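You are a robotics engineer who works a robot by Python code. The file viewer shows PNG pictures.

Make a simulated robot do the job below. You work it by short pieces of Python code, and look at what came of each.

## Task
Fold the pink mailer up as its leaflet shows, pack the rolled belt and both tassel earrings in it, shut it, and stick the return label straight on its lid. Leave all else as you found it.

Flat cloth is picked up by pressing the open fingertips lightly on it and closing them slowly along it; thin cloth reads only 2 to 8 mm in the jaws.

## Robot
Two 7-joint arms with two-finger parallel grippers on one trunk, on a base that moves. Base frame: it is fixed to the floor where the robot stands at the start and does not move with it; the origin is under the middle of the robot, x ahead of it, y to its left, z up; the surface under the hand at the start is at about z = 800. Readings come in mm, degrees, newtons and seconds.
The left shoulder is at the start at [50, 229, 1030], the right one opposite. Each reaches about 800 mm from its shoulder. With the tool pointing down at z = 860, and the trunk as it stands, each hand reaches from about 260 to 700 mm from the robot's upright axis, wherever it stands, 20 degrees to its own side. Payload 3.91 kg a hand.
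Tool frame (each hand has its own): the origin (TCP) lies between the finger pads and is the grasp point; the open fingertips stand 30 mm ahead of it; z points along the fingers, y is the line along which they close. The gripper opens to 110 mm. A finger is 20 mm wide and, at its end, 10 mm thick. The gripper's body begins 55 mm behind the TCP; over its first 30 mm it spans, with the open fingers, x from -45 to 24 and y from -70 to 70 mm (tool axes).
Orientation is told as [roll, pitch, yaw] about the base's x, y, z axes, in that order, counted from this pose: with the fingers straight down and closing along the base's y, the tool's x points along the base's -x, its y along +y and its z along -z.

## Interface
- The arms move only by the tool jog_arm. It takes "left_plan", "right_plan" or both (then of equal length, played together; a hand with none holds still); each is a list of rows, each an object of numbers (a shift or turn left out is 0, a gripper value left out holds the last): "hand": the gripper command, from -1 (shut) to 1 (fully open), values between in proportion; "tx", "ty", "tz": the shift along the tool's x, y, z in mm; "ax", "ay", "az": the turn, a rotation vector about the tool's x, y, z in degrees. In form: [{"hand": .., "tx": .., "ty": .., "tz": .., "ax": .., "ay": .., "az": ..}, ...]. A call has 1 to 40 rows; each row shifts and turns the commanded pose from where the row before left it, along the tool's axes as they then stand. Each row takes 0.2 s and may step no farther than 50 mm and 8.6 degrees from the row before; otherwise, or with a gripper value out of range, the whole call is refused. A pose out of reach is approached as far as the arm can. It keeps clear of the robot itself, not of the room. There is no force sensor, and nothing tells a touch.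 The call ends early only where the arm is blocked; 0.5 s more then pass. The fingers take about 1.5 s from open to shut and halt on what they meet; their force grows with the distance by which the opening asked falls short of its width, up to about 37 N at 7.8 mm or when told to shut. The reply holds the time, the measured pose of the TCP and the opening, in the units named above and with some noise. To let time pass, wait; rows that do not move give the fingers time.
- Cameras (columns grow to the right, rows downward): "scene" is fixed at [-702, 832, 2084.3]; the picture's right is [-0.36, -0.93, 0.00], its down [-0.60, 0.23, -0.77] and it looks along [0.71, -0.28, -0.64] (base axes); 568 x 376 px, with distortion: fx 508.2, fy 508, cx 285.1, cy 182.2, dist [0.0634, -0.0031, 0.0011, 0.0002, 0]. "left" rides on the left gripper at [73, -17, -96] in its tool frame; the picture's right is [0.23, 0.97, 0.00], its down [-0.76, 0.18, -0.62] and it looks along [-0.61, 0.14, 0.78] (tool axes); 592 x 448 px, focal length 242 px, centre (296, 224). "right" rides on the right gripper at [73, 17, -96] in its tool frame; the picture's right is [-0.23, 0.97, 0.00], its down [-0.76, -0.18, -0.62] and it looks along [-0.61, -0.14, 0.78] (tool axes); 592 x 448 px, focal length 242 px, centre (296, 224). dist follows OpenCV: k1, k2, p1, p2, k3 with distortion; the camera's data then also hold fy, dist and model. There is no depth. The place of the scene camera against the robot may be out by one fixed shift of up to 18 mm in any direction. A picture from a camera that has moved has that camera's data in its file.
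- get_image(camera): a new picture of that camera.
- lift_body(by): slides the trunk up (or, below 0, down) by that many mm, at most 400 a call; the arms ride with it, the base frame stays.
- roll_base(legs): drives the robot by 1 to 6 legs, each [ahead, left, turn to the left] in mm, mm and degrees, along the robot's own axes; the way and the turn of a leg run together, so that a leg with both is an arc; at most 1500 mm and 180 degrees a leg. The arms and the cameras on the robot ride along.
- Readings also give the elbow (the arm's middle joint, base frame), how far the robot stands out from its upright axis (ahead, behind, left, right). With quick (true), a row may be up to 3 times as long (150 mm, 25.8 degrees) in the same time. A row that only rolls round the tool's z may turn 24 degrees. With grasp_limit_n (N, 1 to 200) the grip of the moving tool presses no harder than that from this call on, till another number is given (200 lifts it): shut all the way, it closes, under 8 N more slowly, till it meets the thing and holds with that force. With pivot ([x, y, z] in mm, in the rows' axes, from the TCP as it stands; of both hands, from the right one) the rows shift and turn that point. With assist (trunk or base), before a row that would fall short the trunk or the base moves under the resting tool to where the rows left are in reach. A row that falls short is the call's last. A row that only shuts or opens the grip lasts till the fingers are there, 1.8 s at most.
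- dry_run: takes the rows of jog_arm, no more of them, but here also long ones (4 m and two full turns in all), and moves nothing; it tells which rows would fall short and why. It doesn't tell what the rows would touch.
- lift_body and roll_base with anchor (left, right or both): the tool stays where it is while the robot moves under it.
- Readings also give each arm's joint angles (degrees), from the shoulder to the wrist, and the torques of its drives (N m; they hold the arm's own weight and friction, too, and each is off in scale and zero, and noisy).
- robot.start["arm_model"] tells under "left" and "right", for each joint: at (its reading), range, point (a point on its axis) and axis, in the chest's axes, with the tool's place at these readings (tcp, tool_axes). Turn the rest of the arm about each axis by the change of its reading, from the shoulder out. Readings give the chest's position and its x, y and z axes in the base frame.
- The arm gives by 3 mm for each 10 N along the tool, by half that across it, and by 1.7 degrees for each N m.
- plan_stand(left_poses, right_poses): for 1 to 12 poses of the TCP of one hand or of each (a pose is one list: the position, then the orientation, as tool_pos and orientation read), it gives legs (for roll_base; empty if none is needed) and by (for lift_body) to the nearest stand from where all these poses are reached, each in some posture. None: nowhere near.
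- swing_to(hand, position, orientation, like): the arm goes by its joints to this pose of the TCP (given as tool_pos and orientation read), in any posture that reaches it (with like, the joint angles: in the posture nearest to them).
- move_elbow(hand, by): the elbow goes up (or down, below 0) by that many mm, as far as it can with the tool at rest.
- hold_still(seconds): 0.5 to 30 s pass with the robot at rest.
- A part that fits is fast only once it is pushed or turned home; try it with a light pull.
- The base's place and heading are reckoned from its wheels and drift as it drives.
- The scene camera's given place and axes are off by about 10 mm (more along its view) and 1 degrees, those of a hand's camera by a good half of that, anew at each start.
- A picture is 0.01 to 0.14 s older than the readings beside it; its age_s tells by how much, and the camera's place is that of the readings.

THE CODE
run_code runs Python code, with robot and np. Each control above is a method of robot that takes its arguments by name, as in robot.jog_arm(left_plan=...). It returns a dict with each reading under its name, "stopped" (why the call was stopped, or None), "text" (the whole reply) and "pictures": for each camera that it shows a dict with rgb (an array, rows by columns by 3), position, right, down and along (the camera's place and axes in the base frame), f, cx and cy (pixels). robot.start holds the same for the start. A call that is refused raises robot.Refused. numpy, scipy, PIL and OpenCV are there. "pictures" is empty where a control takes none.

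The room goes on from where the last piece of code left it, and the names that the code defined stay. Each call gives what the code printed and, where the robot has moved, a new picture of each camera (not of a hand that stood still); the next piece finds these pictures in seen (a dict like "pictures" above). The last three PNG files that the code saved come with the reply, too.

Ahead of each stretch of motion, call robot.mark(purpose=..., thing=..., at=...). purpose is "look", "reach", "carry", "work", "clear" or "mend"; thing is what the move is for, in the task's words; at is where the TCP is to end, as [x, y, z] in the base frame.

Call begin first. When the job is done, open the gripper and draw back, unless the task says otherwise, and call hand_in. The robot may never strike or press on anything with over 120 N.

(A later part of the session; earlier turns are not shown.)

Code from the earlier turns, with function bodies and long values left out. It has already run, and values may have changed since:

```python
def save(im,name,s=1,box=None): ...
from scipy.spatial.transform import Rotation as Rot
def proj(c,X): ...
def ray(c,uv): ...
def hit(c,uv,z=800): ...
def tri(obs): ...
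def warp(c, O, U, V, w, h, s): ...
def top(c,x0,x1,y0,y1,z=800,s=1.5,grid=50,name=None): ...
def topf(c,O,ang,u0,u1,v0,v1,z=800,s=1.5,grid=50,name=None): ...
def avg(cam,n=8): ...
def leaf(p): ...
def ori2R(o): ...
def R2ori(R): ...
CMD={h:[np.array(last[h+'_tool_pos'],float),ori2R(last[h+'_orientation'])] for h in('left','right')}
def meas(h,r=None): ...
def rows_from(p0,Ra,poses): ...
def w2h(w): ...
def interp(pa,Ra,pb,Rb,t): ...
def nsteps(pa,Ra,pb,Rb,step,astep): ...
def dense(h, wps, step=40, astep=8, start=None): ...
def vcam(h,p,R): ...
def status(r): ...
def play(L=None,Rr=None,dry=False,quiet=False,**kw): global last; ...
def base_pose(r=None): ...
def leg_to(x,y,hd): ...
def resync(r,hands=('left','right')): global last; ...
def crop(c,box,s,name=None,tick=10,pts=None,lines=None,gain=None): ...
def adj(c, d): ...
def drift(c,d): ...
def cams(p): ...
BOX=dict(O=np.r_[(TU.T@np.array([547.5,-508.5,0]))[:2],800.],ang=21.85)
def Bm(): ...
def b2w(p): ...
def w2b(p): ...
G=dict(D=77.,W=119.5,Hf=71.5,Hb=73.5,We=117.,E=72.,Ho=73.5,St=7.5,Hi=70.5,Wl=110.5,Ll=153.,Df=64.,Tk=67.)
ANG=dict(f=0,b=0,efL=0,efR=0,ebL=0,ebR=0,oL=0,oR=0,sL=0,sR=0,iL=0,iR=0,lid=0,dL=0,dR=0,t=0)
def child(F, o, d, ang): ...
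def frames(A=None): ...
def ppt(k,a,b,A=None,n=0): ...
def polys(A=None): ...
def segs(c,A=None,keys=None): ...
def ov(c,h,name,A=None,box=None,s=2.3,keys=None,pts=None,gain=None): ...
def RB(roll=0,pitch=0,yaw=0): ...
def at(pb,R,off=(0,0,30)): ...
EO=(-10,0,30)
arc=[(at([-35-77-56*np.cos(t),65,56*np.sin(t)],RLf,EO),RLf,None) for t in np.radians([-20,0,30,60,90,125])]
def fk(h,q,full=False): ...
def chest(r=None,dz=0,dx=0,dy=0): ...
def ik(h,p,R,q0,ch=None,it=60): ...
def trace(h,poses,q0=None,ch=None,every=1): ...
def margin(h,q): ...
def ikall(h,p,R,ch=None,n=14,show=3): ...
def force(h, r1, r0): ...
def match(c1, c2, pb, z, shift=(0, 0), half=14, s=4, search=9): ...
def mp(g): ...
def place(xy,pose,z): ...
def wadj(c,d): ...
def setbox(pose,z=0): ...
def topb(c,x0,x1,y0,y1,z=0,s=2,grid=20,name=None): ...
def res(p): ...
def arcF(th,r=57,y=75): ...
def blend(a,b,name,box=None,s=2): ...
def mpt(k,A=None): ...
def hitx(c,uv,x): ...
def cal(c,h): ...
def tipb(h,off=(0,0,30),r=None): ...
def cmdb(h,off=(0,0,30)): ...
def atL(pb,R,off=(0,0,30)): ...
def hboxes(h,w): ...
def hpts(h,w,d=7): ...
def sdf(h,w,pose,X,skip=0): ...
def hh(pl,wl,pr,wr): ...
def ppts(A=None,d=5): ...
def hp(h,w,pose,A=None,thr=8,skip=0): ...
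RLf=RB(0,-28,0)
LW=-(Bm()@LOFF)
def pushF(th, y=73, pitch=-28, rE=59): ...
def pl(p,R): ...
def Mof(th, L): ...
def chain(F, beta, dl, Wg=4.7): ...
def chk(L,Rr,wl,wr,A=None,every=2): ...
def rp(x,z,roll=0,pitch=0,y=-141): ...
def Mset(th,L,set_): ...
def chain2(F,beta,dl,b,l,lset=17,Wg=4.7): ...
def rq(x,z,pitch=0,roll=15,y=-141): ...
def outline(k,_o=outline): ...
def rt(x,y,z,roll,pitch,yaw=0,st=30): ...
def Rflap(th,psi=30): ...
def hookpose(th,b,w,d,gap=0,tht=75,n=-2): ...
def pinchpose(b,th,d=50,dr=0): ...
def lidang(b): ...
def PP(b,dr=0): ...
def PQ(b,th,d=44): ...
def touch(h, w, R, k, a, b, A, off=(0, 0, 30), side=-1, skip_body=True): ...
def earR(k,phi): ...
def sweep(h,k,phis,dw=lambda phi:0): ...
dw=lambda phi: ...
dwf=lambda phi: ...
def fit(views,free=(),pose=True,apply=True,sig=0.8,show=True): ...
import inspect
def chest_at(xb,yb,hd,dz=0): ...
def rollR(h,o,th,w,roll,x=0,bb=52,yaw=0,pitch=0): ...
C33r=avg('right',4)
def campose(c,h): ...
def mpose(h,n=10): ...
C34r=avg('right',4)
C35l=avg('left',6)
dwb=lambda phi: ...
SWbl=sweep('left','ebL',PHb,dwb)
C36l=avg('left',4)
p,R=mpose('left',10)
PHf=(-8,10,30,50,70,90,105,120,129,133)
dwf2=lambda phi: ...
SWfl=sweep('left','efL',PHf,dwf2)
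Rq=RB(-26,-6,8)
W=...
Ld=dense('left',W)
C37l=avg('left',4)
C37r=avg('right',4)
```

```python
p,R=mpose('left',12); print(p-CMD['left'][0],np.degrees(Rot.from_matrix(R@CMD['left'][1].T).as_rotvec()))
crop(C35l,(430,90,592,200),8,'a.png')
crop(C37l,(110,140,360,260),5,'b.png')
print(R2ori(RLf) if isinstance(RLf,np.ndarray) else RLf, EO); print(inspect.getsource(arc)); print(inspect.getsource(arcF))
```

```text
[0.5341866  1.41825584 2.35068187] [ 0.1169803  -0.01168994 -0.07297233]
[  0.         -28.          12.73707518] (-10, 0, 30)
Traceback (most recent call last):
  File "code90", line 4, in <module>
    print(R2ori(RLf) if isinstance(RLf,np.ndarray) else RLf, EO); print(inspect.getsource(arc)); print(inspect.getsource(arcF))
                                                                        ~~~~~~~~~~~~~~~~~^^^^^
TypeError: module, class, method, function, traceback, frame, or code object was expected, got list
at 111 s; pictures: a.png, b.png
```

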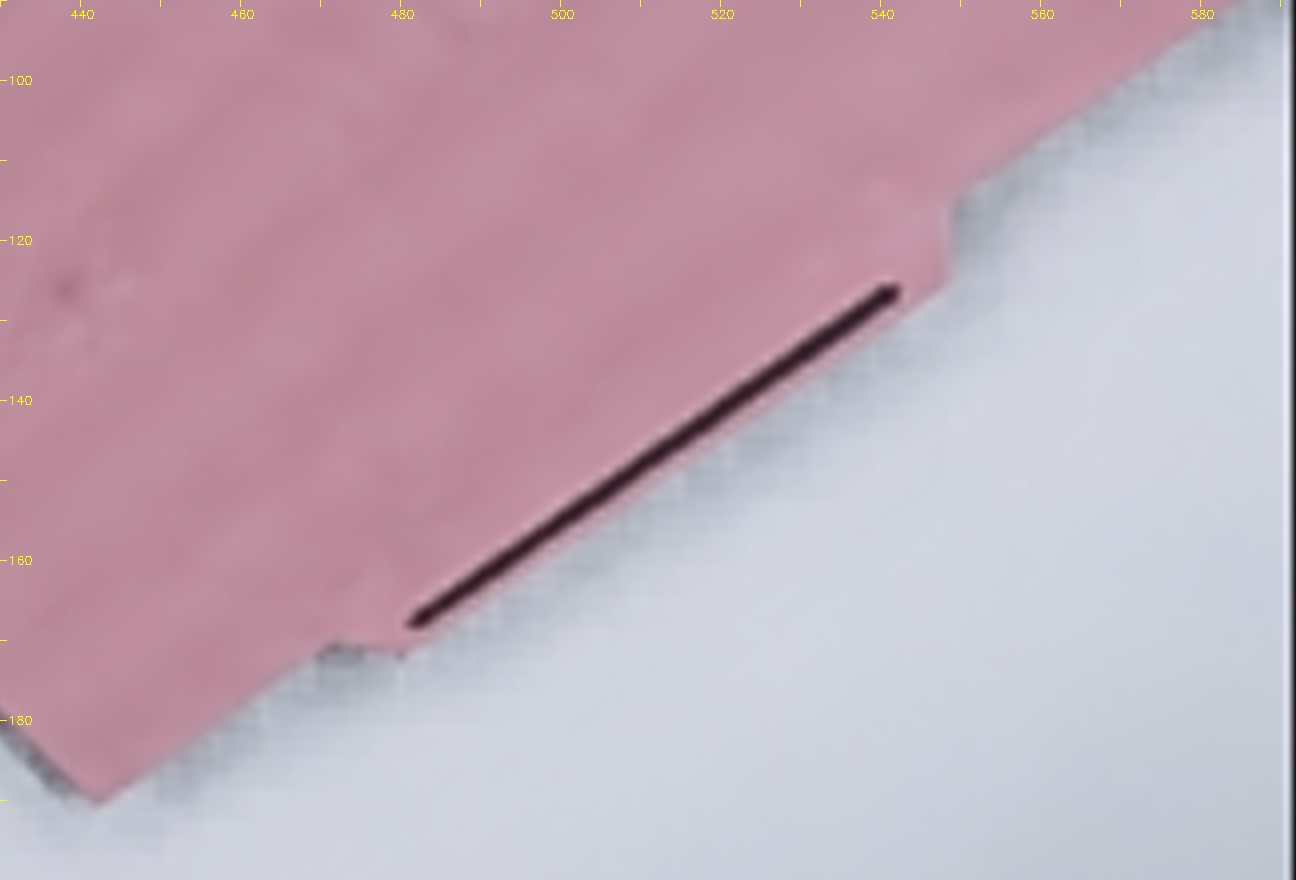

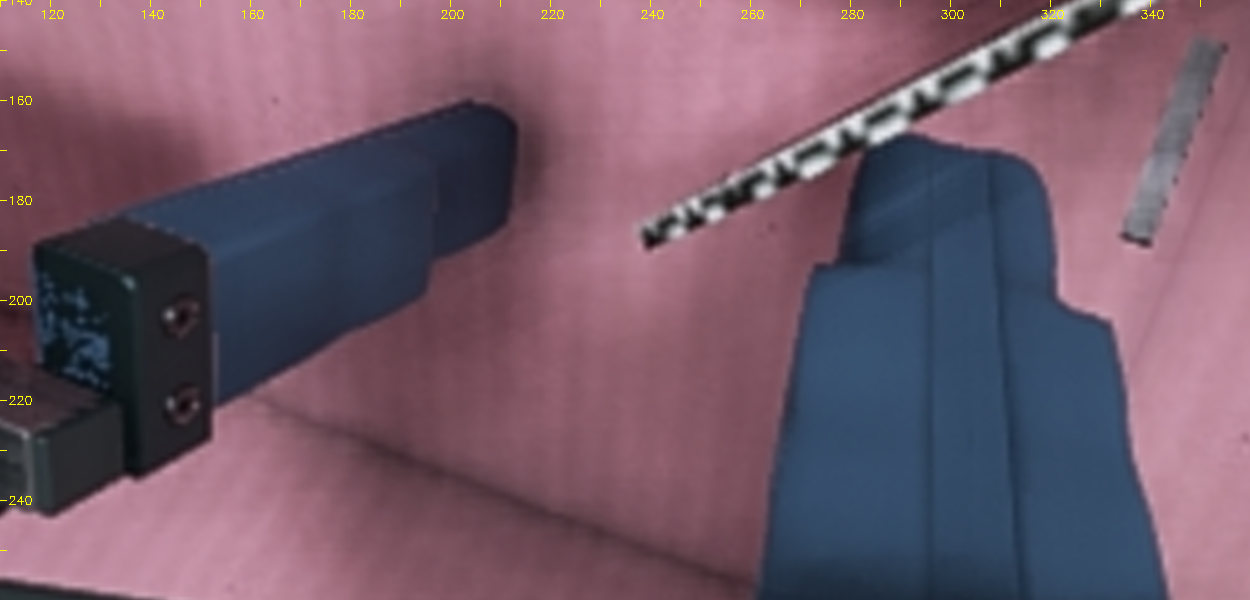

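```python
CMD['left'][0]=CMD['left'][0]+np.array([0.3,1.0,1.2])   # aim in line with the mean reading
ANG.update(efL=72,f=68)
def RL90(rho=0,sig=0,psi=0): return Bm()@Rot.from_euler('zyx',[psi,sig,-rho],degrees=True).as_matrix()@ori2R([0,0,90])
PA=(10,-36,30); PBf=(10,36,30)
R=RL90(0,0,-2.5); p=atL([10,275,14],R,PA); print('A',w2b(p+LW+R@PA).round(1),'B',w2b(p+LW+R@PBf).round(1))
R=RL90(0,-9,-2.5); p=atL([10,275,14],R,PA); print('A',w2b(p+LW+R@PA).round(1),'B',w2b(p+LW+R@PBf).round(1),Bm().T@R[:,2])
Rh=RL90(0,0,-2.5)
W=[(SWfl[6][0],SWfl[6][1],None,15),(SWfl[4][0],SWfl[4][1],None,20),(atL([-36,185,44],RB(-16,0,25)),RB(-16,0,25),None,30),(atL([10,280,22],Rh,PA),Rh,64,30)]
Ld=dense('left',W)
for w in Ld: print(w2b(w[0]+LW+w[1]@[0,0,30]).round(),hp('left',64,w[:2]),hh(w[:2],64,meas('right'),110)[0])
q=trace('left',Ld,every=3)
def onp(o,r): return np.array([0,G['W']+r*np.cos(np.radians(o))+2*np.sin(np.radians(o)),r*np.sin(np.radians(o))-2*np.cos(np.radians(o))])
T=[(atL(onp(o,r)+[x,0,0],RL90(rho),(10,0,30)),RL90(rho)) for o,r,rho,x in[(10,150,10,-26),(25,125,40,-26),(45,105,48,-10),(65,80,45,0),(80,64,40,0),(95,62,35,0)]]
q=trace('left',T,q)
for (o,r),w in zip([(10,150),(25,125),(45,105),(65,80),(80,64),(95,62)],T): print(o,hp('left',0,w,{'oL':o,'efL':95,'ebL':95}))
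```

```text
A [ 10. 275.  14.] B [-61.9 278.1  14. ]
A [ 10. 275.  14.] B [-61.  278.1   2.7] [ 0.15643447  0.         -0.98768834]
[-40. 102.  44.] {'efL': (-0.6, 0)} 43.7
[-36. 114.  44.] {'efL': (7.5, 0)} 55.3
[-39. 130.  43.] {} 72.4
[-42. 146.  41.] {'efL': (3.9, 3)} 89.5
[-41. 156.  42.] {'efL': (-0.5, 2)} 99.3
[-39. 166.  43.] {'efL': (-5.0, 2)} 107.5
[-37. 175.  43.] {'efL': (-1.1, 2)} 116.1
[-36. 185.  44.] {'efL': (6.1, 2)} 125.7
[-34. 197.  41.] {} 138.6
[-33. 209.  39.] {} 146.3
[-32. 221.  36.] {} 145.8
[-30. 233.  34.] {} 147.9
[-29. 245.  32.] {} 152.8
[-28. 257.  29.] {} 158.4
[-27. 268.  27.] {} 163.7
[-26. 280.  24.] {} 171.3
[-26. 292.  22.] {} 181.9
0 [ 78  49 -94 114  83 -65  65] err 0.0 elbow [-177.  437.  299.]
3 [ 71  61 -88 118  83 -59  55] err 0.0 elbow [-231.  478.  291.]
6 [ 70  62 -86 119  79 -65  75] err 0.0 elbow [-237.  482.  293.]
9 [ 70  63 -85 118  77 -70  94] err 0.0 elbow [-244.  486.  293.]
12 [ 69  64 -84 115  76 -75 111] err 0.0 elbow [-248.  488.  293.]
15 [ 68  64 -83 110  77 -79 127] err 0.0 elbow [-249.  488.  292.]
16 [ 68  64 -83 108  77 -81 132] err 0.0 elbow [-249.  488.  292.]
0 [ 66  67 -80 107  85 -74 129] err 0.0 elbow [-262.  495.  291.]
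1 [ 53  71 -70  99 116 -62 104] err 0.0 elbow [-292.  505.  281.]
2 [ 47  65 -59  97 119 -64 105] err 0.0 elbow [-280.  493.  255.]
3 [ 50  60 -61  99 111 -63 114] err 0.0 elbow [-255.  477.  244.]
4 [ 53  57 -64 101 103 -63 122] err 0.0 elbow [-238.  466.  242.]
5 [ 57  54 -67 103  96 -65 130] err 0.0 elbow [-221.  456.  243.]
10 {'iL': (-1.9, 0)}
25 {'iL': (-4.2, 2)}
45 {'iL': (1.0, 2)}
65 {'oL': (6.9, 2), 'sL': (1.0, 0), 'iL': (1.0, 2)}
80 {'oL': (1.4, 0), 'sL': (5.4, 0)}
95 {'oL': (2.2, 0), 'sL': (7.8, 0)}
at 111 s; pictures: none, as the robot has not moved
```

```python
W[-1]=(atL([10,278,12],Rh,PA),Rh,64,30)
Ld=dense('left',W)
robot.mark(purpose='reach',thing='free edge of the left side wall',at=Ld[-1][0].tolist())
r38=play(Ld,None)
C38l=avg('left',8); C38r=avg('right',4)
print(campose(C38l,'left')[0]-CMD['left'][0])
ov(C38l,'left','l.png'); ov(C38r,'right','r.png')
```

```text
left pos [565.8  -1.5 844.5] ori [-0.1, 0.1, 98.4] w 63.9 | err [ 1.3 -1.6  0.9] [-0.1 -0.1 -0.1] q [88, 62, -109, 107, 82, -70, 134]
right pos [ 647.5 -332.5  834.5] ori [0.0, -10.3, 10.8] w 110.0 | err [-1.4  0.2  8.8] [ 0.1 -0.3 -0.1] q [82, 21, -104, 100, -112, 73, -96]
t 115.1 stopped None chest [209.2, -376.2, 1152.0]
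[ 0.75262052 -0.61560281  0.23275304]
at 115 s; pictures: scene, left, l.png, r.png
```

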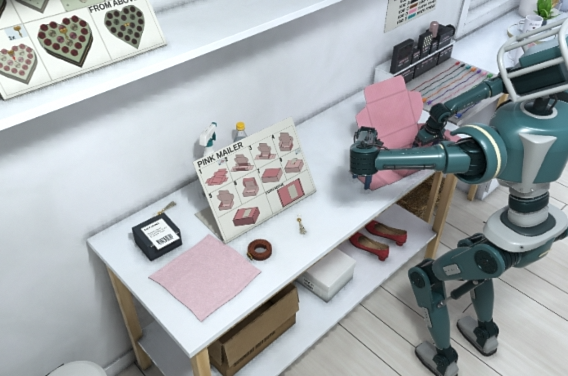

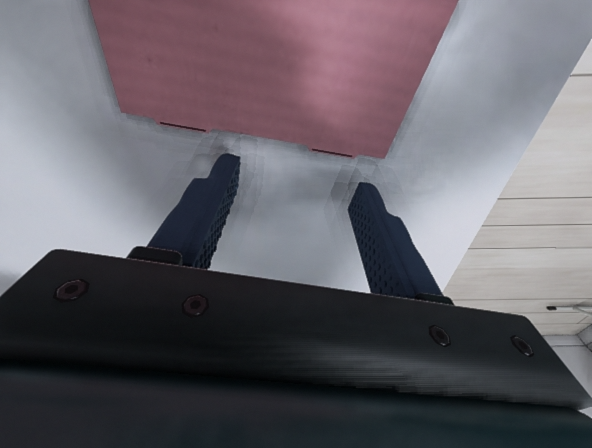

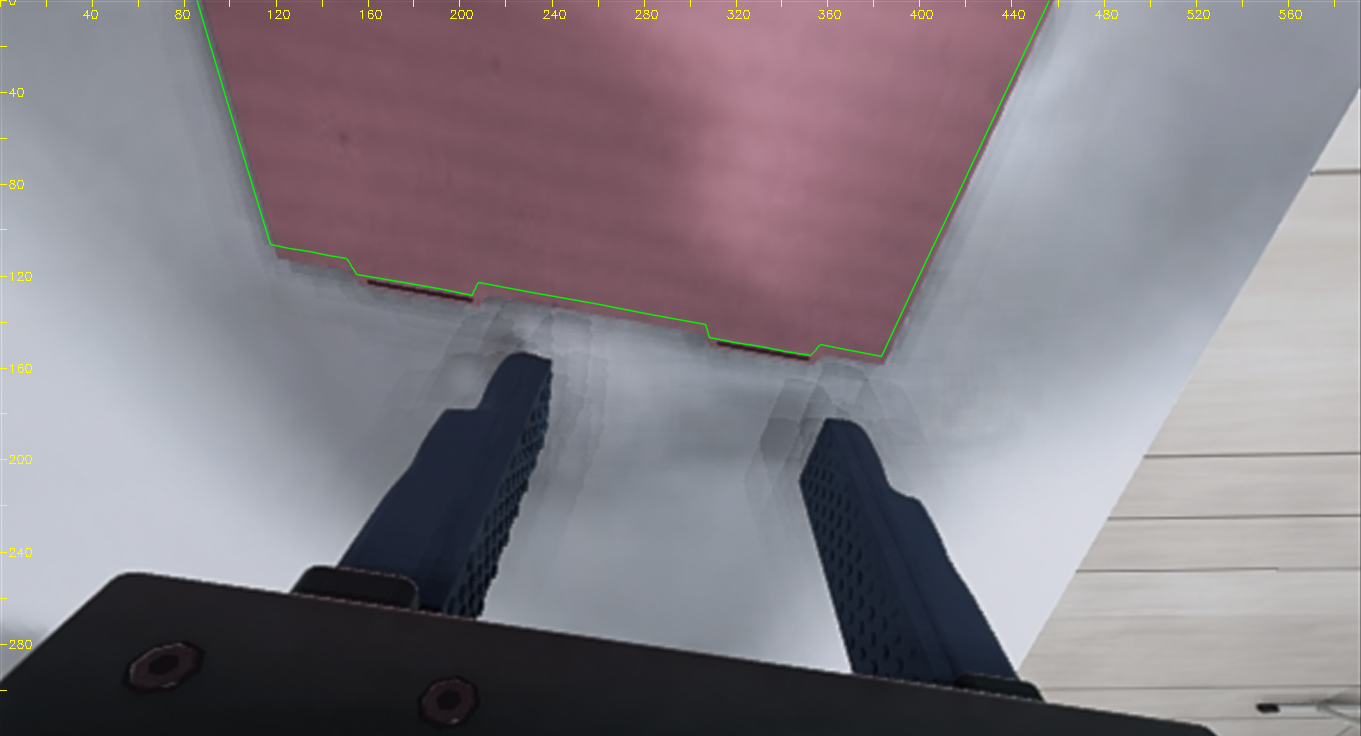

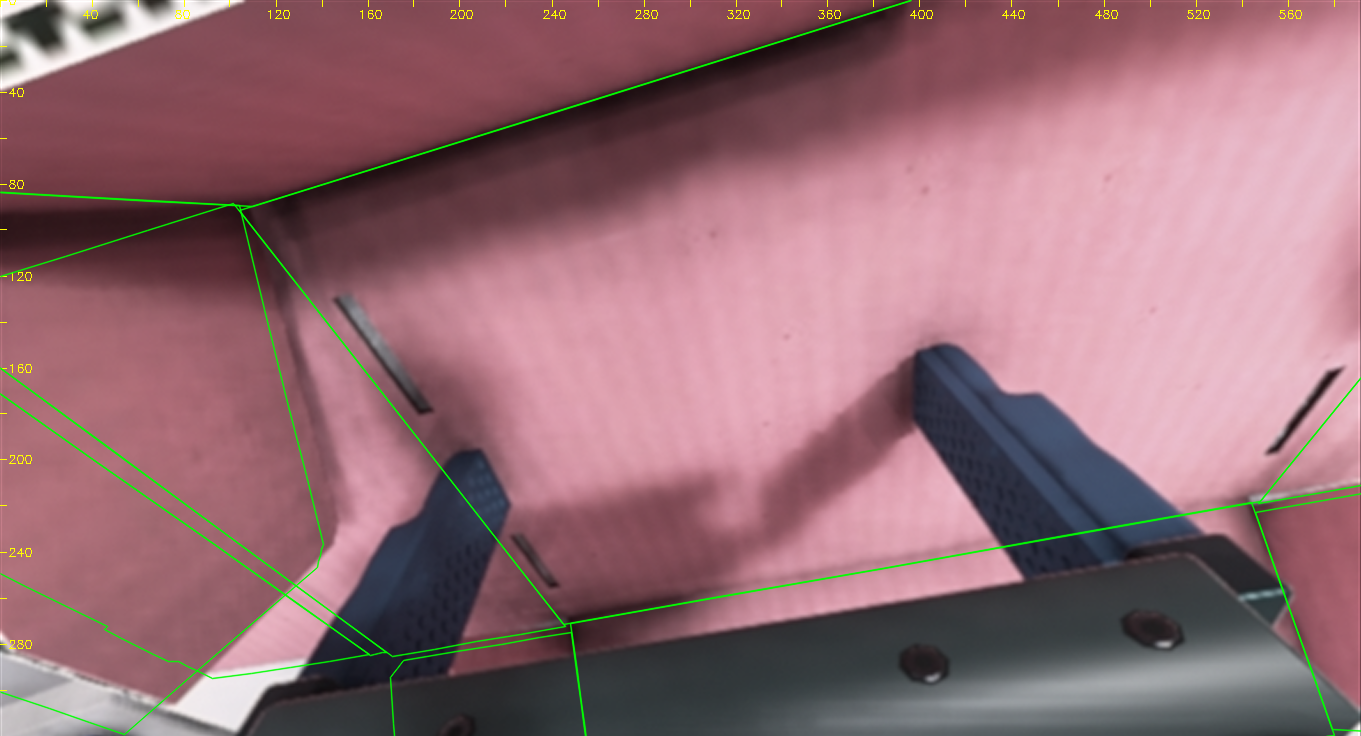

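```python
c=cal(C38l,'left'); p,R=campose(C38l,'left')
for t in[(10,-32,30),(10,32,30),(-10,32,30),(10,-40,30)]: print(t,proj(c,p+LW+R@np.array(t)).round(1),w2b(p+LW+R@np.array(t)).round(1))
pf=fit([(C38l,'left',{'liB':(121.5,112),'liF':(384,158.3),('iL',26,69.7):(209.5,127.5),('iL',-26,69.7):(307.5,145),('line',('iL',69.6,69.7),('iL',72.5,0)):[(88,0)],('line',('iL',-69.6,69.7),('iL',-72.5,0)):[(459,0)]})],apply=False)
crop(C38l,(110,90,400,230),4.5,'l.png',gain=1.5)
```

```text
(10, -32, 30) [240.9 155.7] [  6.6 277.4  12.2]
(10, 32, 30) [359.1 180.7] [-57.3 280.2  12.2]
(-10, 32, 30) [346.2 209.8] [-56.4 300.2  12.2]
(10, -40, 30) [224.9 152.4] [ 14.6 277.1  12.3]
pose [-0.2  2.3  0.2] +- [1.5 1.2 0.2] {} cam [[0.0, -0.0, -0.1]]
res [ 0.  -0.  -0.1 -0.5 -0.3 -0.5 -0.2  0.9  0.5  0.5  0.1  0.2  0.2 -0.   0.   0. ]
at 115 s; pictures: l.png
```

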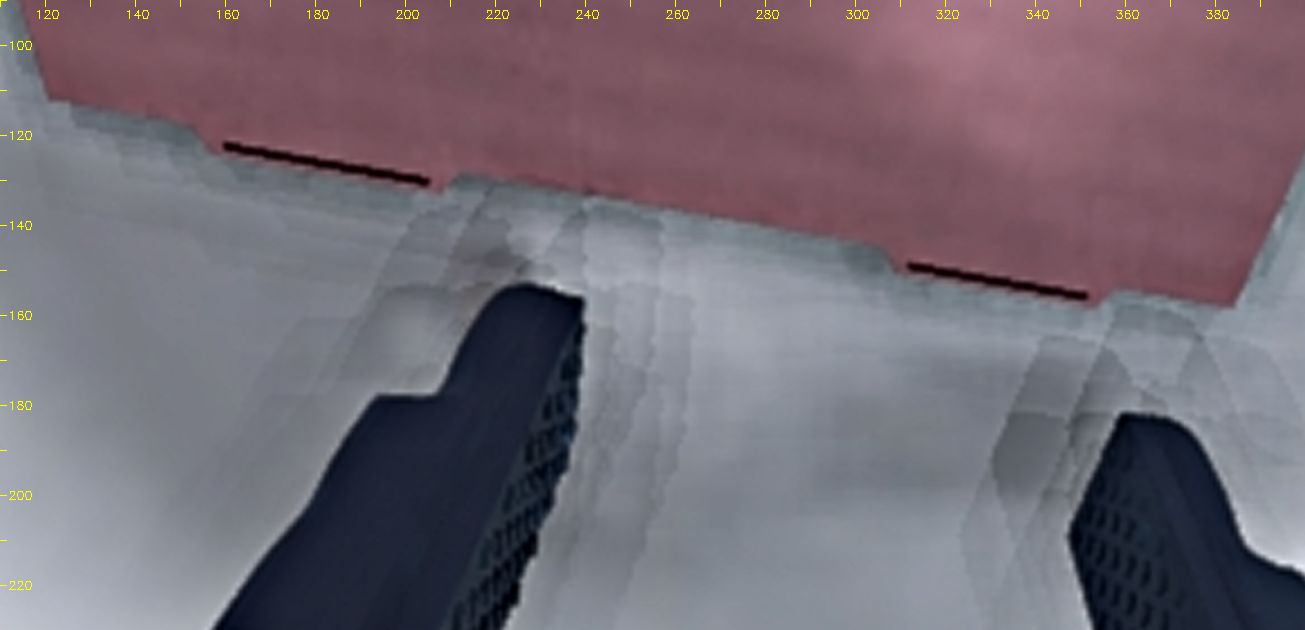

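```python
HY=121.0; LP=149.8
def E(o,r,x): return np.array([x,HY+r*np.cos(np.radians(o)),r*np.sin(np.radians(o))-2])
def wp(P,R,off,w=None,st=30): return (atL(P,R,off),R,w,st)
W=[wp([9,274.5,2],Rh,PA),wp([9,273.5,-4.5],Rh,PA),wp([9,269.5,-4.5],Rh,PA),wp([9,266.8,-4.5],Rh,PA),wp([9,266.8,-4.0],Rh,PA),
   wp([9,267.0,4],Rh,PA),wp([9,266.5,12],RL90(0,-4,-2.5),PA),wp([9,265.8,19],RL90(0,-10.5,-2.5),PA)]
for o,r,rho,sig,psi,d,x in[(10,146.5,2,-11,1,13.5,-63),(13,146.5,9,-11,2.5,14,-63),(16,146.8,16.5,-11,2.5,15,-63),(19,147.3,24,-11,2.5,17,-62),(22,148.5,31.5,-10,2.5,21,-61),(25,149.5,38.5,-8,2.5,25,-59),(28,LP,42,-4,2,30,-55)]:
    W.append(wp(E(o,r,x),RL90(rho,sig,psi),(10,36,30-d)))
Ld=dense('left',W,astep=8.5)
for w in Ld: print('A',w2b(w[0]+LW+w[1]@PA).round(1),'B',w2b(w[0]+LW+w[1]@PBf).round(1),'low %.1f'%w2b(hpts('left',64)@w[1].T+w[0]+LW)[:,2].min())
```

```text
A [  9.  274.5   2. ] B [-62.9 277.6   2. ] low 2.0
A [  9.  273.5  -4.5] B [-62.9 276.6  -4.5] low -4.5
A [  9.  269.5  -4.5] B [-62.9 272.6  -4.5] low -4.5
A [  9.  266.8  -4.5] B [-62.9 269.9  -4.5] low -4.5
A [  9.  266.8  -4. ] B [-62.9 269.9  -4. ] low -4.0
A [  9. 267.   4.] B [-62.9 270.1   4. ] low 4.0
A [  9.  266.5  12. ] B [-62.8 269.6   7. ] low 6.6
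A [  9.  265.8  19. ] B [-61.7 268.9   5.9] low 4.8
A [ 10.2 266.5  23.9] B [-60.4 264.8  10.2] low 8.3
A [ 10.3 266.8  30.4] B [-60.3 261.6  17.4] low 13.0
A [ 10.5 264.8  36.6] B [-60.1 257.9  24.3] low 17.5
A [ 11.9 261.9  42. ] B [-58.8 253.5  30.7] low 21.5
A [ 13.5 257.1  45. ] B [-57.4 247.9  36. ] low 24.7
A [ 15.7 249.8  47.7] B [-55.5 241.1  41.8] low 28.8
A [ 18.9 238.5  48.1] B [-52.9 233.2  46.1] low 32.5
at 115 s; pictures: none, as the robot has not moved
```

```python
robot.mark(purpose='work',thing='fold the left side wall up',at=Ld[-1][0].tolist())
r39=play(Ld,None)
C39l=avg('left',4); C39r=avg('right',4)
ov(C39l,'left','l.png',A={'oL':28}); ov(C39r,'right','r.png',A={'oL':28})
```

```text
left pos [575.3 -23.  865.7] ori [-2.1, 42.5, 103.2] w 63.9 | err [-0.2  1.5  1.5] [-0.4 -0.  -0.6] q [79, 73, -103, 99, 129, -51, 96]
right pos [ 648.8 -332.2  833.9] ori [-0.1, -10.4, 10.3] w 110.0 | err [-0.1  0.5  8.2] [-0.  -0.4 -0.6] q [82, 21, -104, 100, -112, 74, -95]
t 118.5 stopped None chest [209.8, -376.5, 1150.0]
at 118 s; pictures: scene, left, l.png, r.png
```

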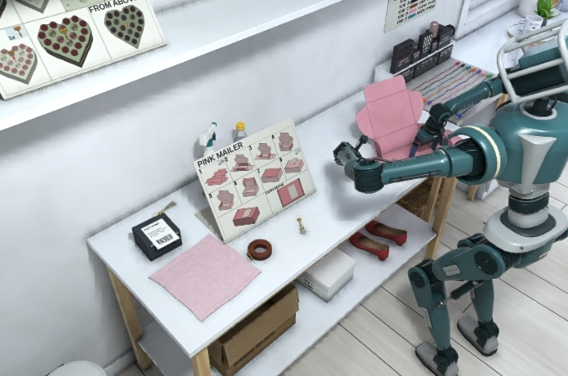

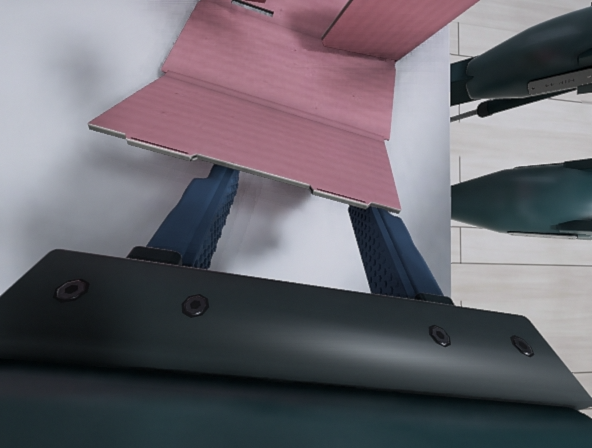

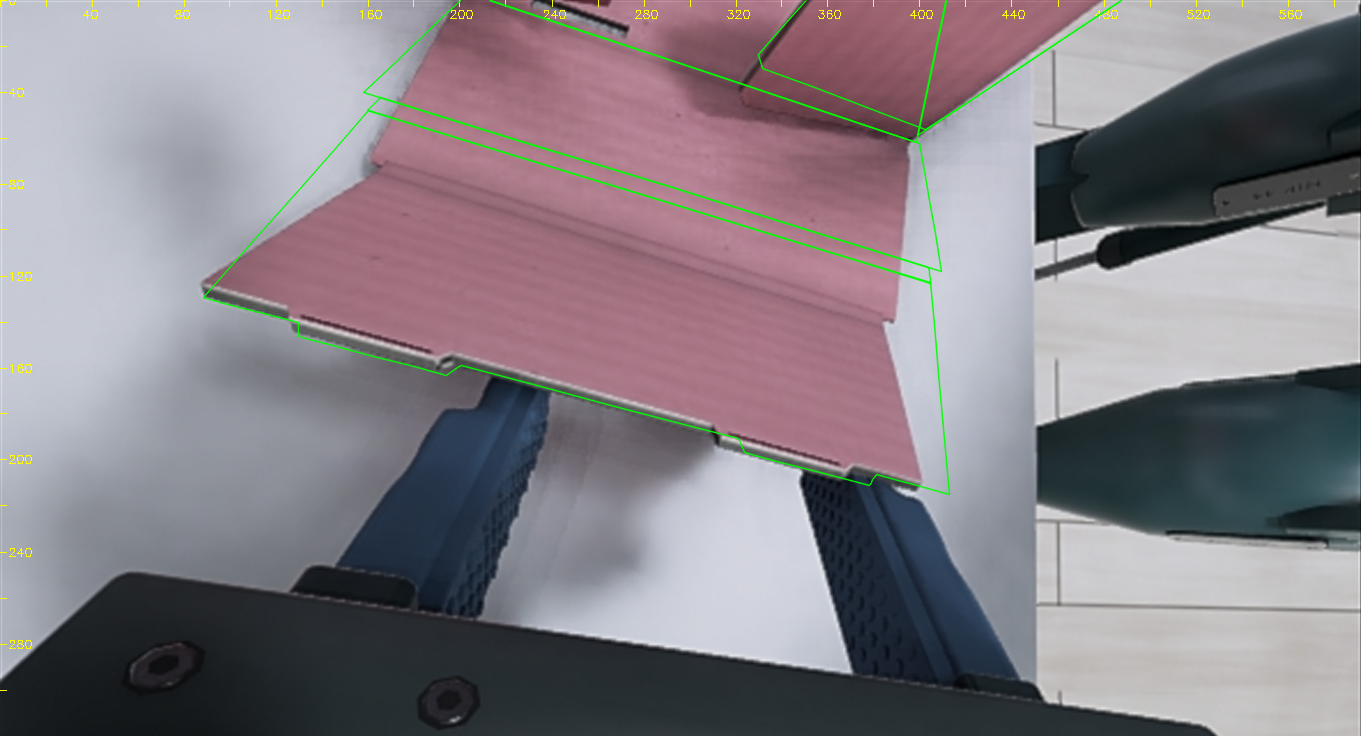

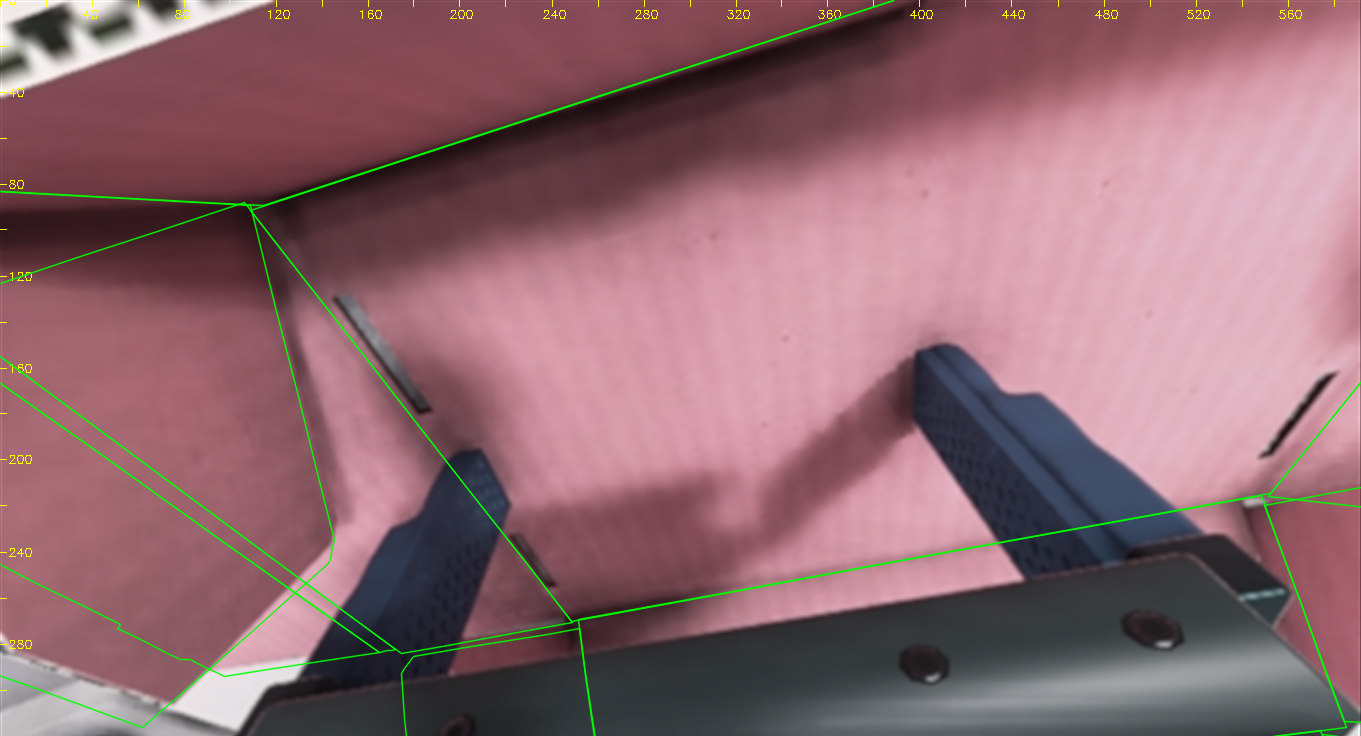

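```python
ANG.update(oL=15,sL=15,iL=15)
pf=fit([(C39l,'left',{('iL',69.6,69.7):(89,122.5),('iL',-69.6,69.7):(400,208),('oL',76.7,73):(162,70.5),('oL',-76.7,73):(389.5,139.5),('oL',-76.7,0):(396,62),('iL',-72.5,0):(385,142),('iL',72.5,0):(165,74),('efL',7,72):(323,42),'sLB1':(272.5,14)}),
 (C39r,'right',{'sRF1':(148.5,129.5),'sRF2':(184,179),'sRB1':(224,233),'sRB2':(240,254.5),'sLB1':(577.5,162.5),'sLB2':(550,198.5)})],free=('oL','sL','iL','efL'),apply=True)
ov(C39l,'left','l.png'); print(BOX, tipb('left',PBf), tipb('right',(10,0,30)))
```

```text
pose [ 0.6 -1.6 -0.7] +- [0.9 1.9 0.1] {'oL': '13.3+-0.6', 'sL': '32.4+-4.5', 'iL': '-5.5+-4.5', 'efL': '63.7+-0.6'} cam [[-0.3, -1.6, 1.1], [0.3, 1.6, 1.0]]
res [ 0.  -1.4  0.9 -0.1 -0.3  0.3  1.   1.4 -0.5 -2.6 -0.1 -0.2  1.8 -1.4 -0.5 -0.8  0.1  4.4 -0.1  1.1 -0.9 -0.   1.4  0.8 -0.5  0.2  1.4  1.3 -0.7 -1.1  0.8
  1.3  0.6 -1.9 -0.7  0.   0.  -0.  -0.  -0.   0.3 -0.3 -0.1]
{'O': array([ 646.37822994, -283.06336158,  803.38559049]), 'ang': np.float64(10.309766599523066)} [-56.67542753 235.84724867  47.79424955] [-10.83146847 -48.82833544  -0.79788112]
at 118 s; pictures: l.png
```

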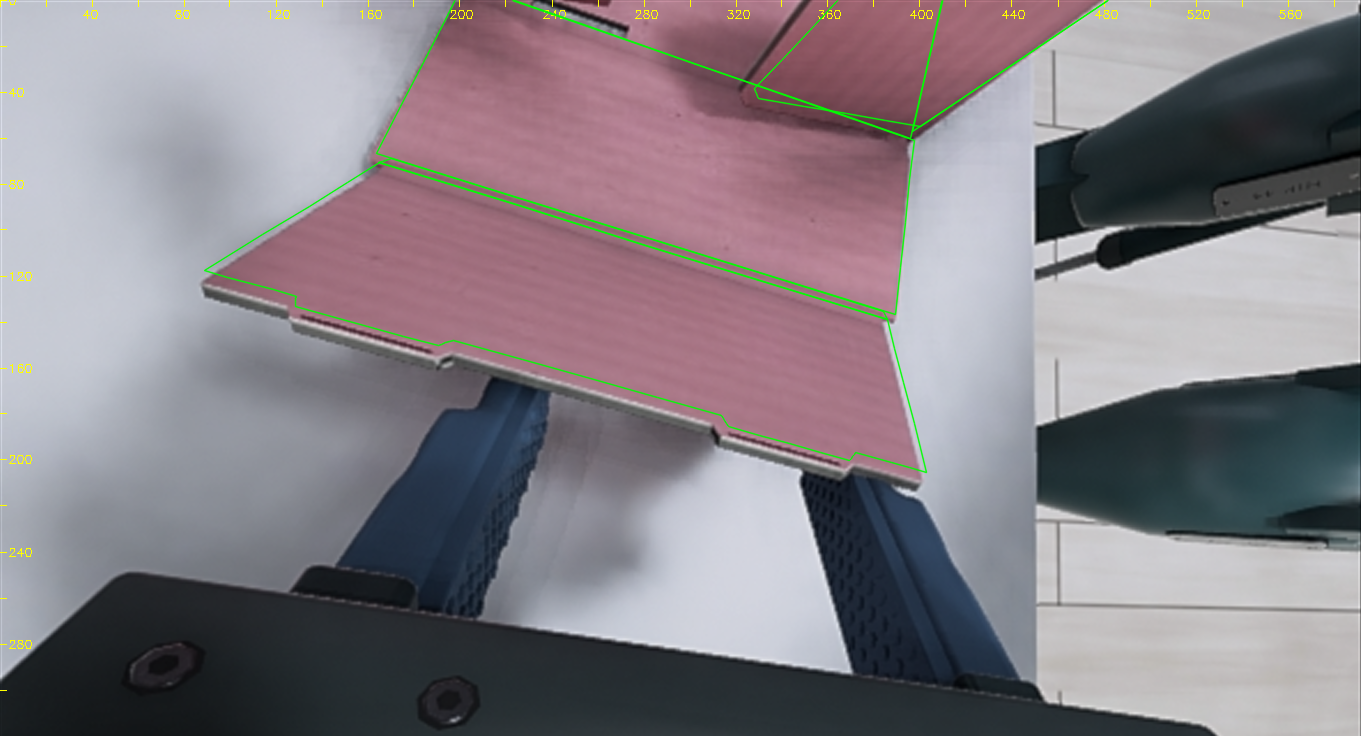

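```python
HY=120.0
W=[]
for o,r,rho,sig,psi,x in[(27,112,45,-1,1,-16),(33,98,48,0,0,-8),(42,90,48,0,0,0),(54,88,48,0,0,0),(66,87,47,0,0,0),(78,86,46,0,0,0),(88,86,45,0,0,0),(96,86,44,0,0,0)]:
    W.append(wp(E(o,r,x),RL90(rho,sig,psi),(10,0,30)))
Ld=dense('left',W)
for w in Ld: print(w2b(w[0]+LW+w[1]@[10,0,30]).round(1),hh(w[:2],64,meas('right'),110))
for o,th in[(85,40),(88,50),(90,30),(90,50),(93,40)]: print(o,th,hp('left',64,Ld[-1][:2],{'oL':o,'sL':th*.6,'iL':th*.4,'efL':90,'ebL':90}))
q=trace('left',Ld,every=3)
```

```text
[-16.  219.8  48.8] (200.6, 1)
[ -8.  202.2  51.4] (182.9, 1)
[  0.  186.9  58.2] (166.9, 1)
[ -0.  171.7  69.2] (151.6, 1)
[  0.  155.4  77.5] (135.2, 1)
[ -0.  137.9  82.1] (117.7, 1)
[ -0.  123.   83.9] (102.9, 1)
[  0.  111.   83.5] (90.9, 1)
85 40 {'efL': (-0.2, 0), 'ebL': (-0.8, 2), 'oL': (-1.8, 0), 'sL': (-4.9, 0), 'iL': (-5.0, 0)}
88 50 {'efL': (-0.2, 0), 'ebL': (-0.8, 2), 'oL': (0.0, 0), 'sL': (-2.4, 2), 'iL': (-2.5, 0)}
90 30 {'efL': (-0.2, 0), 'ebL': (-0.8, 2), 'oL': (1.7, 2), 'sL': (-1.8, 2), 'iL': (-1.9, 2)}
90 50 {'efL': (-0.2, 0), 'ebL': (-0.8, 2), 'oL': (1.7, 2), 'sL': (-0.5, 2), 'iL': (-0.5, 0)}
93 40 {'efL': (-0.2, 0), 'ebL': (-0.8, 2), 'oL': (4.4, 0), 'sL': (1.9, 2), 'iL': (1.9, 0)}
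0 [ 60  69 -79  95 124 -58  98] err 0.0 elbow [-284.  498.  284.]
3 [ 46  60 -57  95 114 -65 108] err 0.0 elbow [-269.  476.  236.]
6 [ 50  55 -58 101 106 -65 120] err 0.0 elbow [-246.  461.  232.]
7 [ 51  54 -60 101 104 -64 123] err 0.0 elbow [-239.  456.  231.]
at 118 s; pictures: none, as the robot has not moved
```

```python
robot.mark(purpose='work',thing='fold the left side wall up',at=Ld[-1][0].tolist())
r40=play(Ld,None)
C40l=avg('left',4); C40r=avg('right',4); S40=avg('scene',8)
A={'oL':90,'sL':20,'iL':15,'efL':90,'ebL':90}
ov(C40l,'left','l.png',A=A); ov(C40r,'right','r.png',A=A); crop(S40,(330,70,480,200),7,'s.png')
```

```text
left pos [ 620.8 -143.6  902. ] ori [-0.2, 43.8, 99.9] w 63.9 | err [-0.1  0.2  2.3] [ 0.2 -0.1 -0.3] q [84, 57, -103, 101, 124, -47, 114]
right pos [ 649.1 -332.5  833.9] ori [-0.1, -10.4, 10.3] w 109.9 | err [0.2 0.2 8.2] [-0.  -0.4 -0.6] q [82, 21, -104, 100, -112, 74, -95]
t 120.4 stopped None chest [209.0, -376.3, 1152.7]
at 120 s; pictures: scene, left, l.png, r.png, s.png
```

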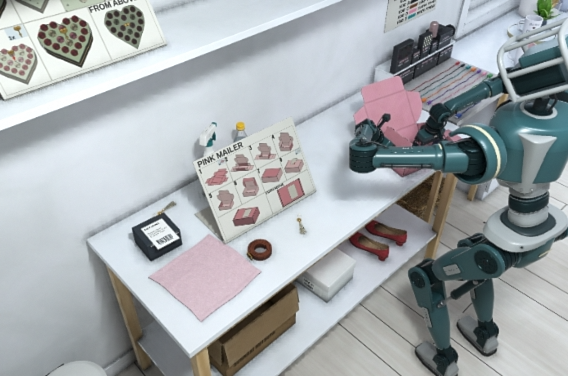

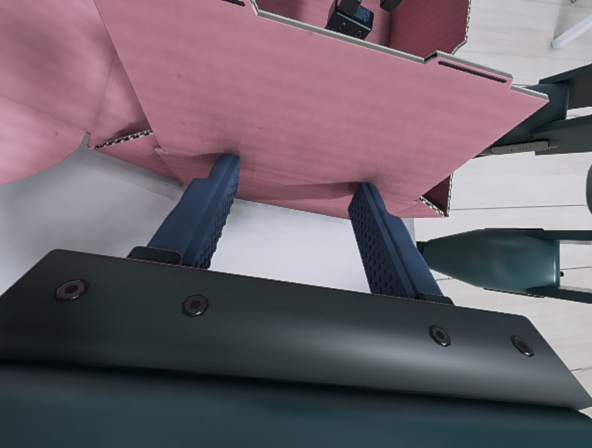

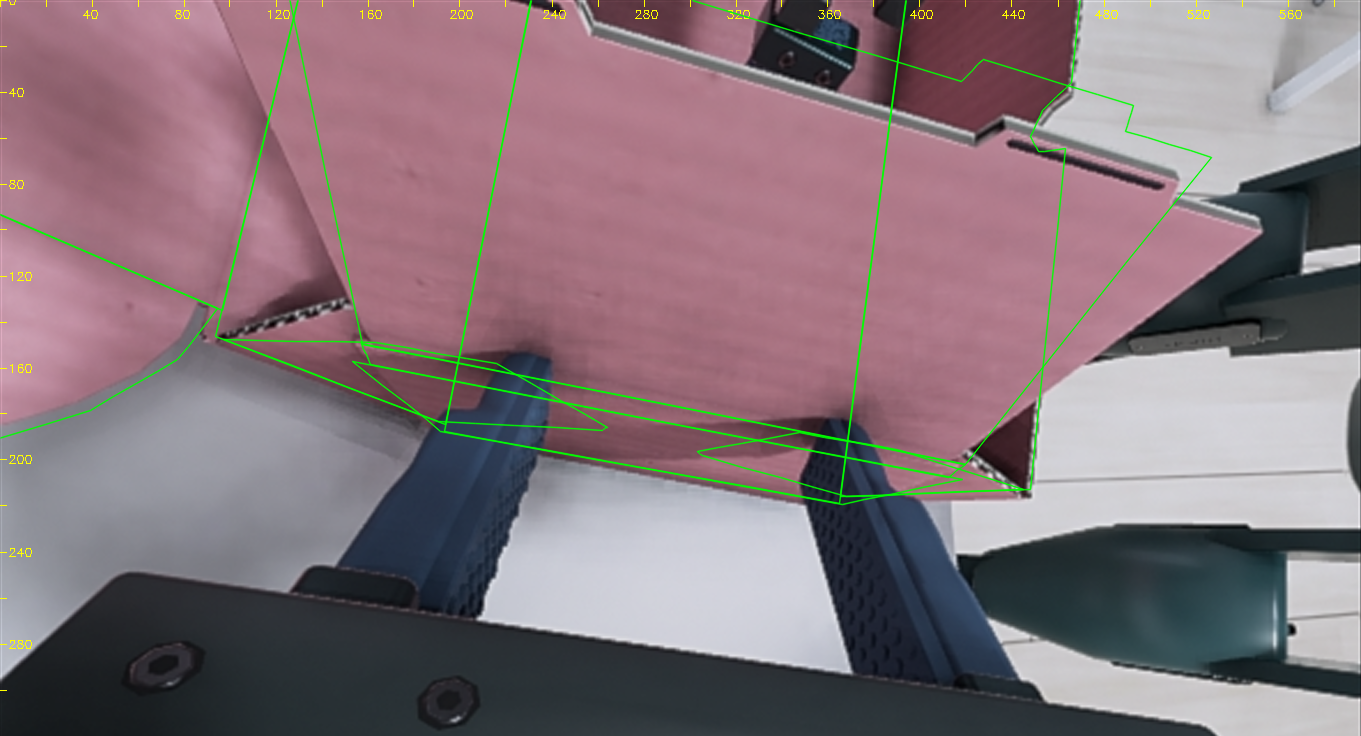

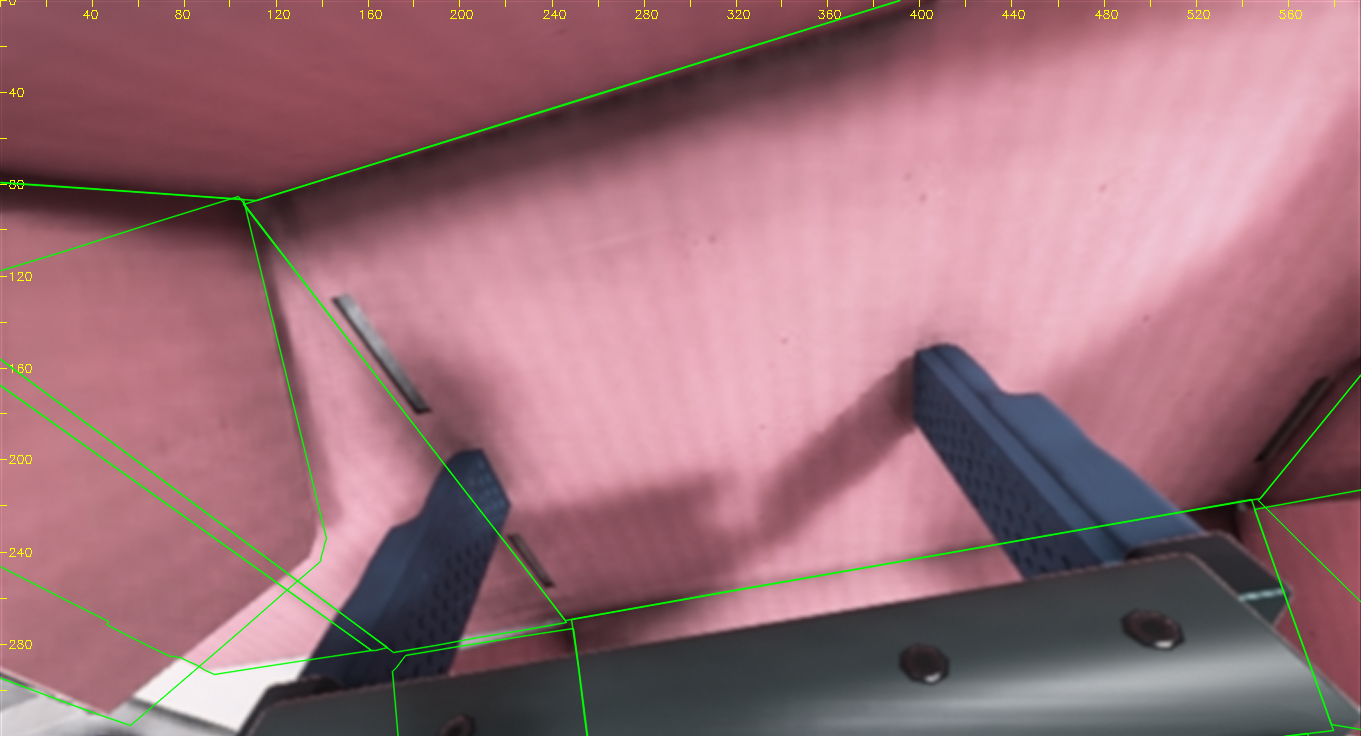

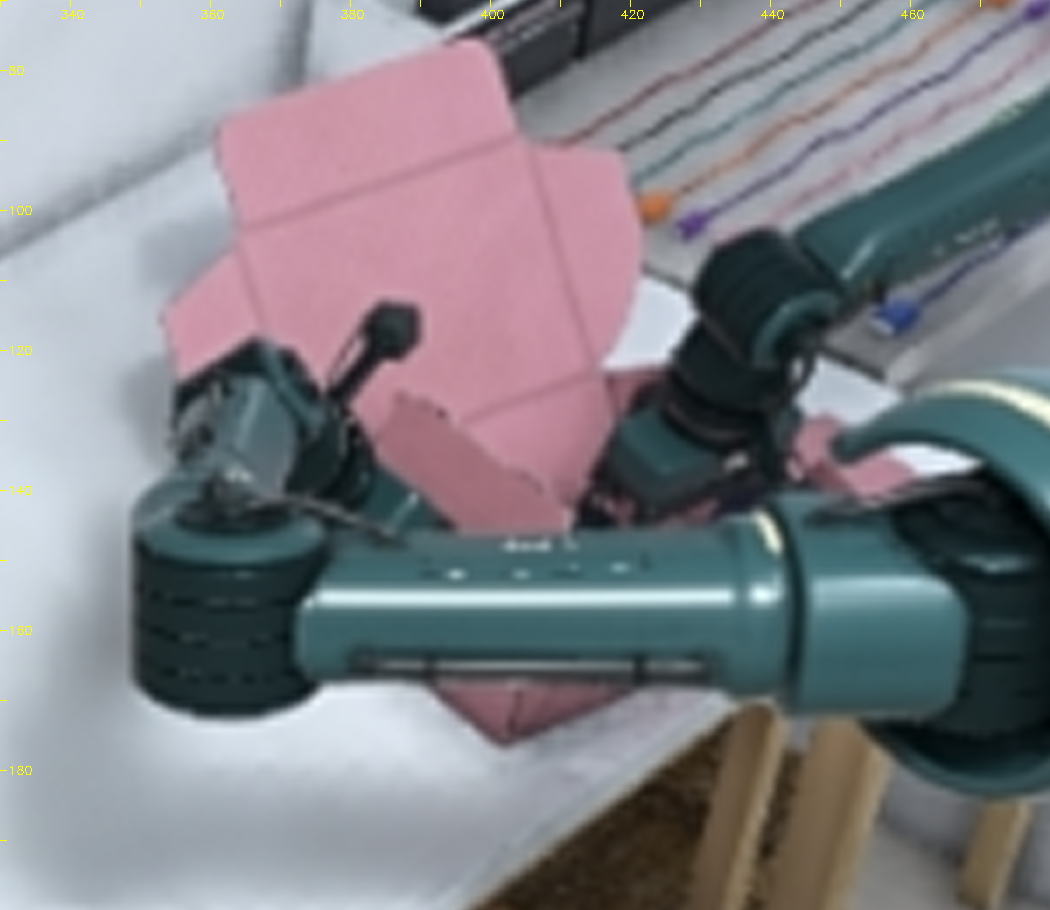

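```python
ANG.update(oL=95,sL=10,iL=8,efL=105,ebL=105)
pf=fit([(C40l,'left',{('iL',-69.6,69.7,-2):(549,100.5),('iL',-26,69.7,-2):(424,63),('iL',26,69.7,-2):(257,15),('oL',76.7,73,-2):(154,153),('oL',-76.7,73,-2):(418,202),('b',115.7,71.7):(94,147),('f',115.7,72):(446,215),('oL',-76.7,0,-2):(372,219),
 ('line',('ebL',70,0,-1),('ebL',66,49,-1)):[(150,131)],('line',('efL',70,0,-1),('efL',66,49,-1)):[(422,198)],('line',('iL',69.6,69.7,-2),('iL',72.5,0,-2)):[(93,0),(152,128)]}),
 (C40r,'right',{'sRF1':(148.5,129.5),'sRF2':(183.5,179),'sRB1':(223,233),'sRB2':(239,254.5),'sLB1':(575,165),'sLB2':(548,200),('efR',54.2,72,0):(47,310)})],free=('oL','sL','iL','efL','ebL','f','b','efR'),apply=True)
ov(C40l,'left','l.png'); print(BOX, tipb('left',(10,0,30)), tipb('right',(10,0,30)))
```

```text
pose [ 0.2 -0.8 -0.3] +- [1.1 1.7 0.1] {'oL': '93.8+-0.5', 'sL': '48.0+-7.1', 'iL': '-37.0+-7.5', 'efL': '109.1+-2.7', 'ebL': '106.9+-1.7', 'f': '69.1+-0.8', 'b': '58.4+-0.9', 'efR': '68.8+-1.0'} cam [[0.5, -1.6, 0.4], [-0.5, 1.6, 1.3]]
res [ 0.6 -1.3  0.4 -0.  -0.4  5.2  2.5 -2.  -0.4 -0.3 -0.4 -0.7  4.8 -0.  -0.4 -0.3 -1.1 -8.5  4.3 -0.   0.   2.   2.6 -0.6  1.3  1.1 -0.6  0.   1.6  1.1 -0.2
 -1.3  1.2  1.   0.5 -3.4 -1.1 -0.7 -0.1  0.6  0.  -0.  -0.  -0.   0.6 -0.8  0.1  0.   0.   0.  -0.1]
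{'O': array([ 646.69634397, -283.83259765,  803.38559049]), 'ang': np.float64(10.01578010729213)} [ -0.94564173 112.12020792  85.68316632] [-10.51701593 -48.41803381  -0.79788112]
at 120 s; pictures: l.png
```

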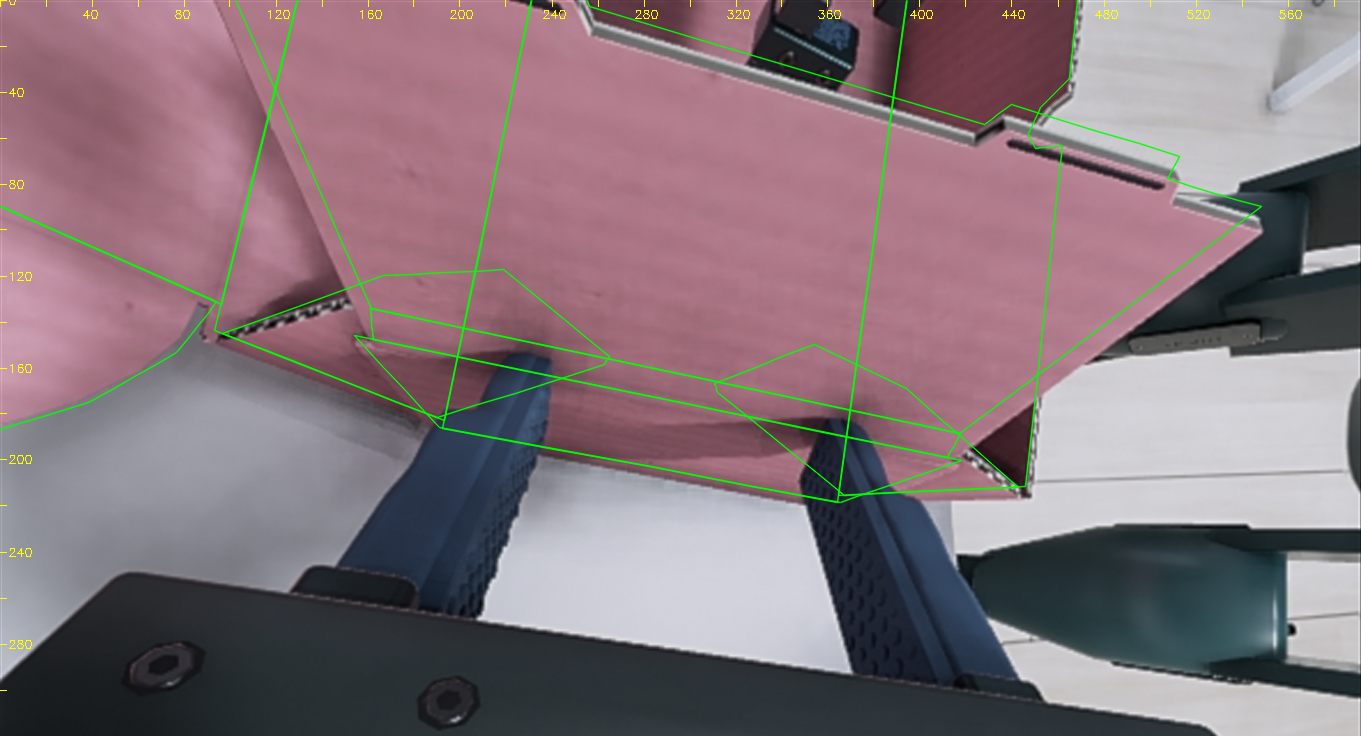

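```python
ANG.update(sL=6,iL=5)
zt=BOX['O'][2]-2
for C,h,pts in[(C33r,'right',[(343,156),(330,188)]),(C34r,'right',[(0,268),(30,251),(205,145),(232,132),(300,92)]),(C37l,'left',[(100,18),(300,18.5),(580,20)]),(C38l,'left',[(445,291),(592,35)]),(C39l,'left',[(450,50),(450,250)])]:
    print([w2b(hit(cal(C,h),u,zt))[:2].round(1).tolist() for u in pts])
topb(cal(C33r,'right'),-120,40,-350,-150,-2,4,20,'a.png'); topb(cal(C34r,'right'),-120,40,-300,-100,-2,4,20,'b.png')
```

```text
[[-43.4, -280.3], [-36.0, -310.1]]
[[-43.8, -297.3], [-48.3, -273.9], [-78.4, -137.5], [-81.0, -117.9], [-91.5, -67.2]]
[[-84.8, -68.8], [-114.7, 62.2], [-142.1, 183.6]]
[[-184.5, 379.2], [-141.4, 202.3]]
[[-119.7, 92.6], [-154.6, 252.5]]
at 120 s; pictures: a.png, b.png
```

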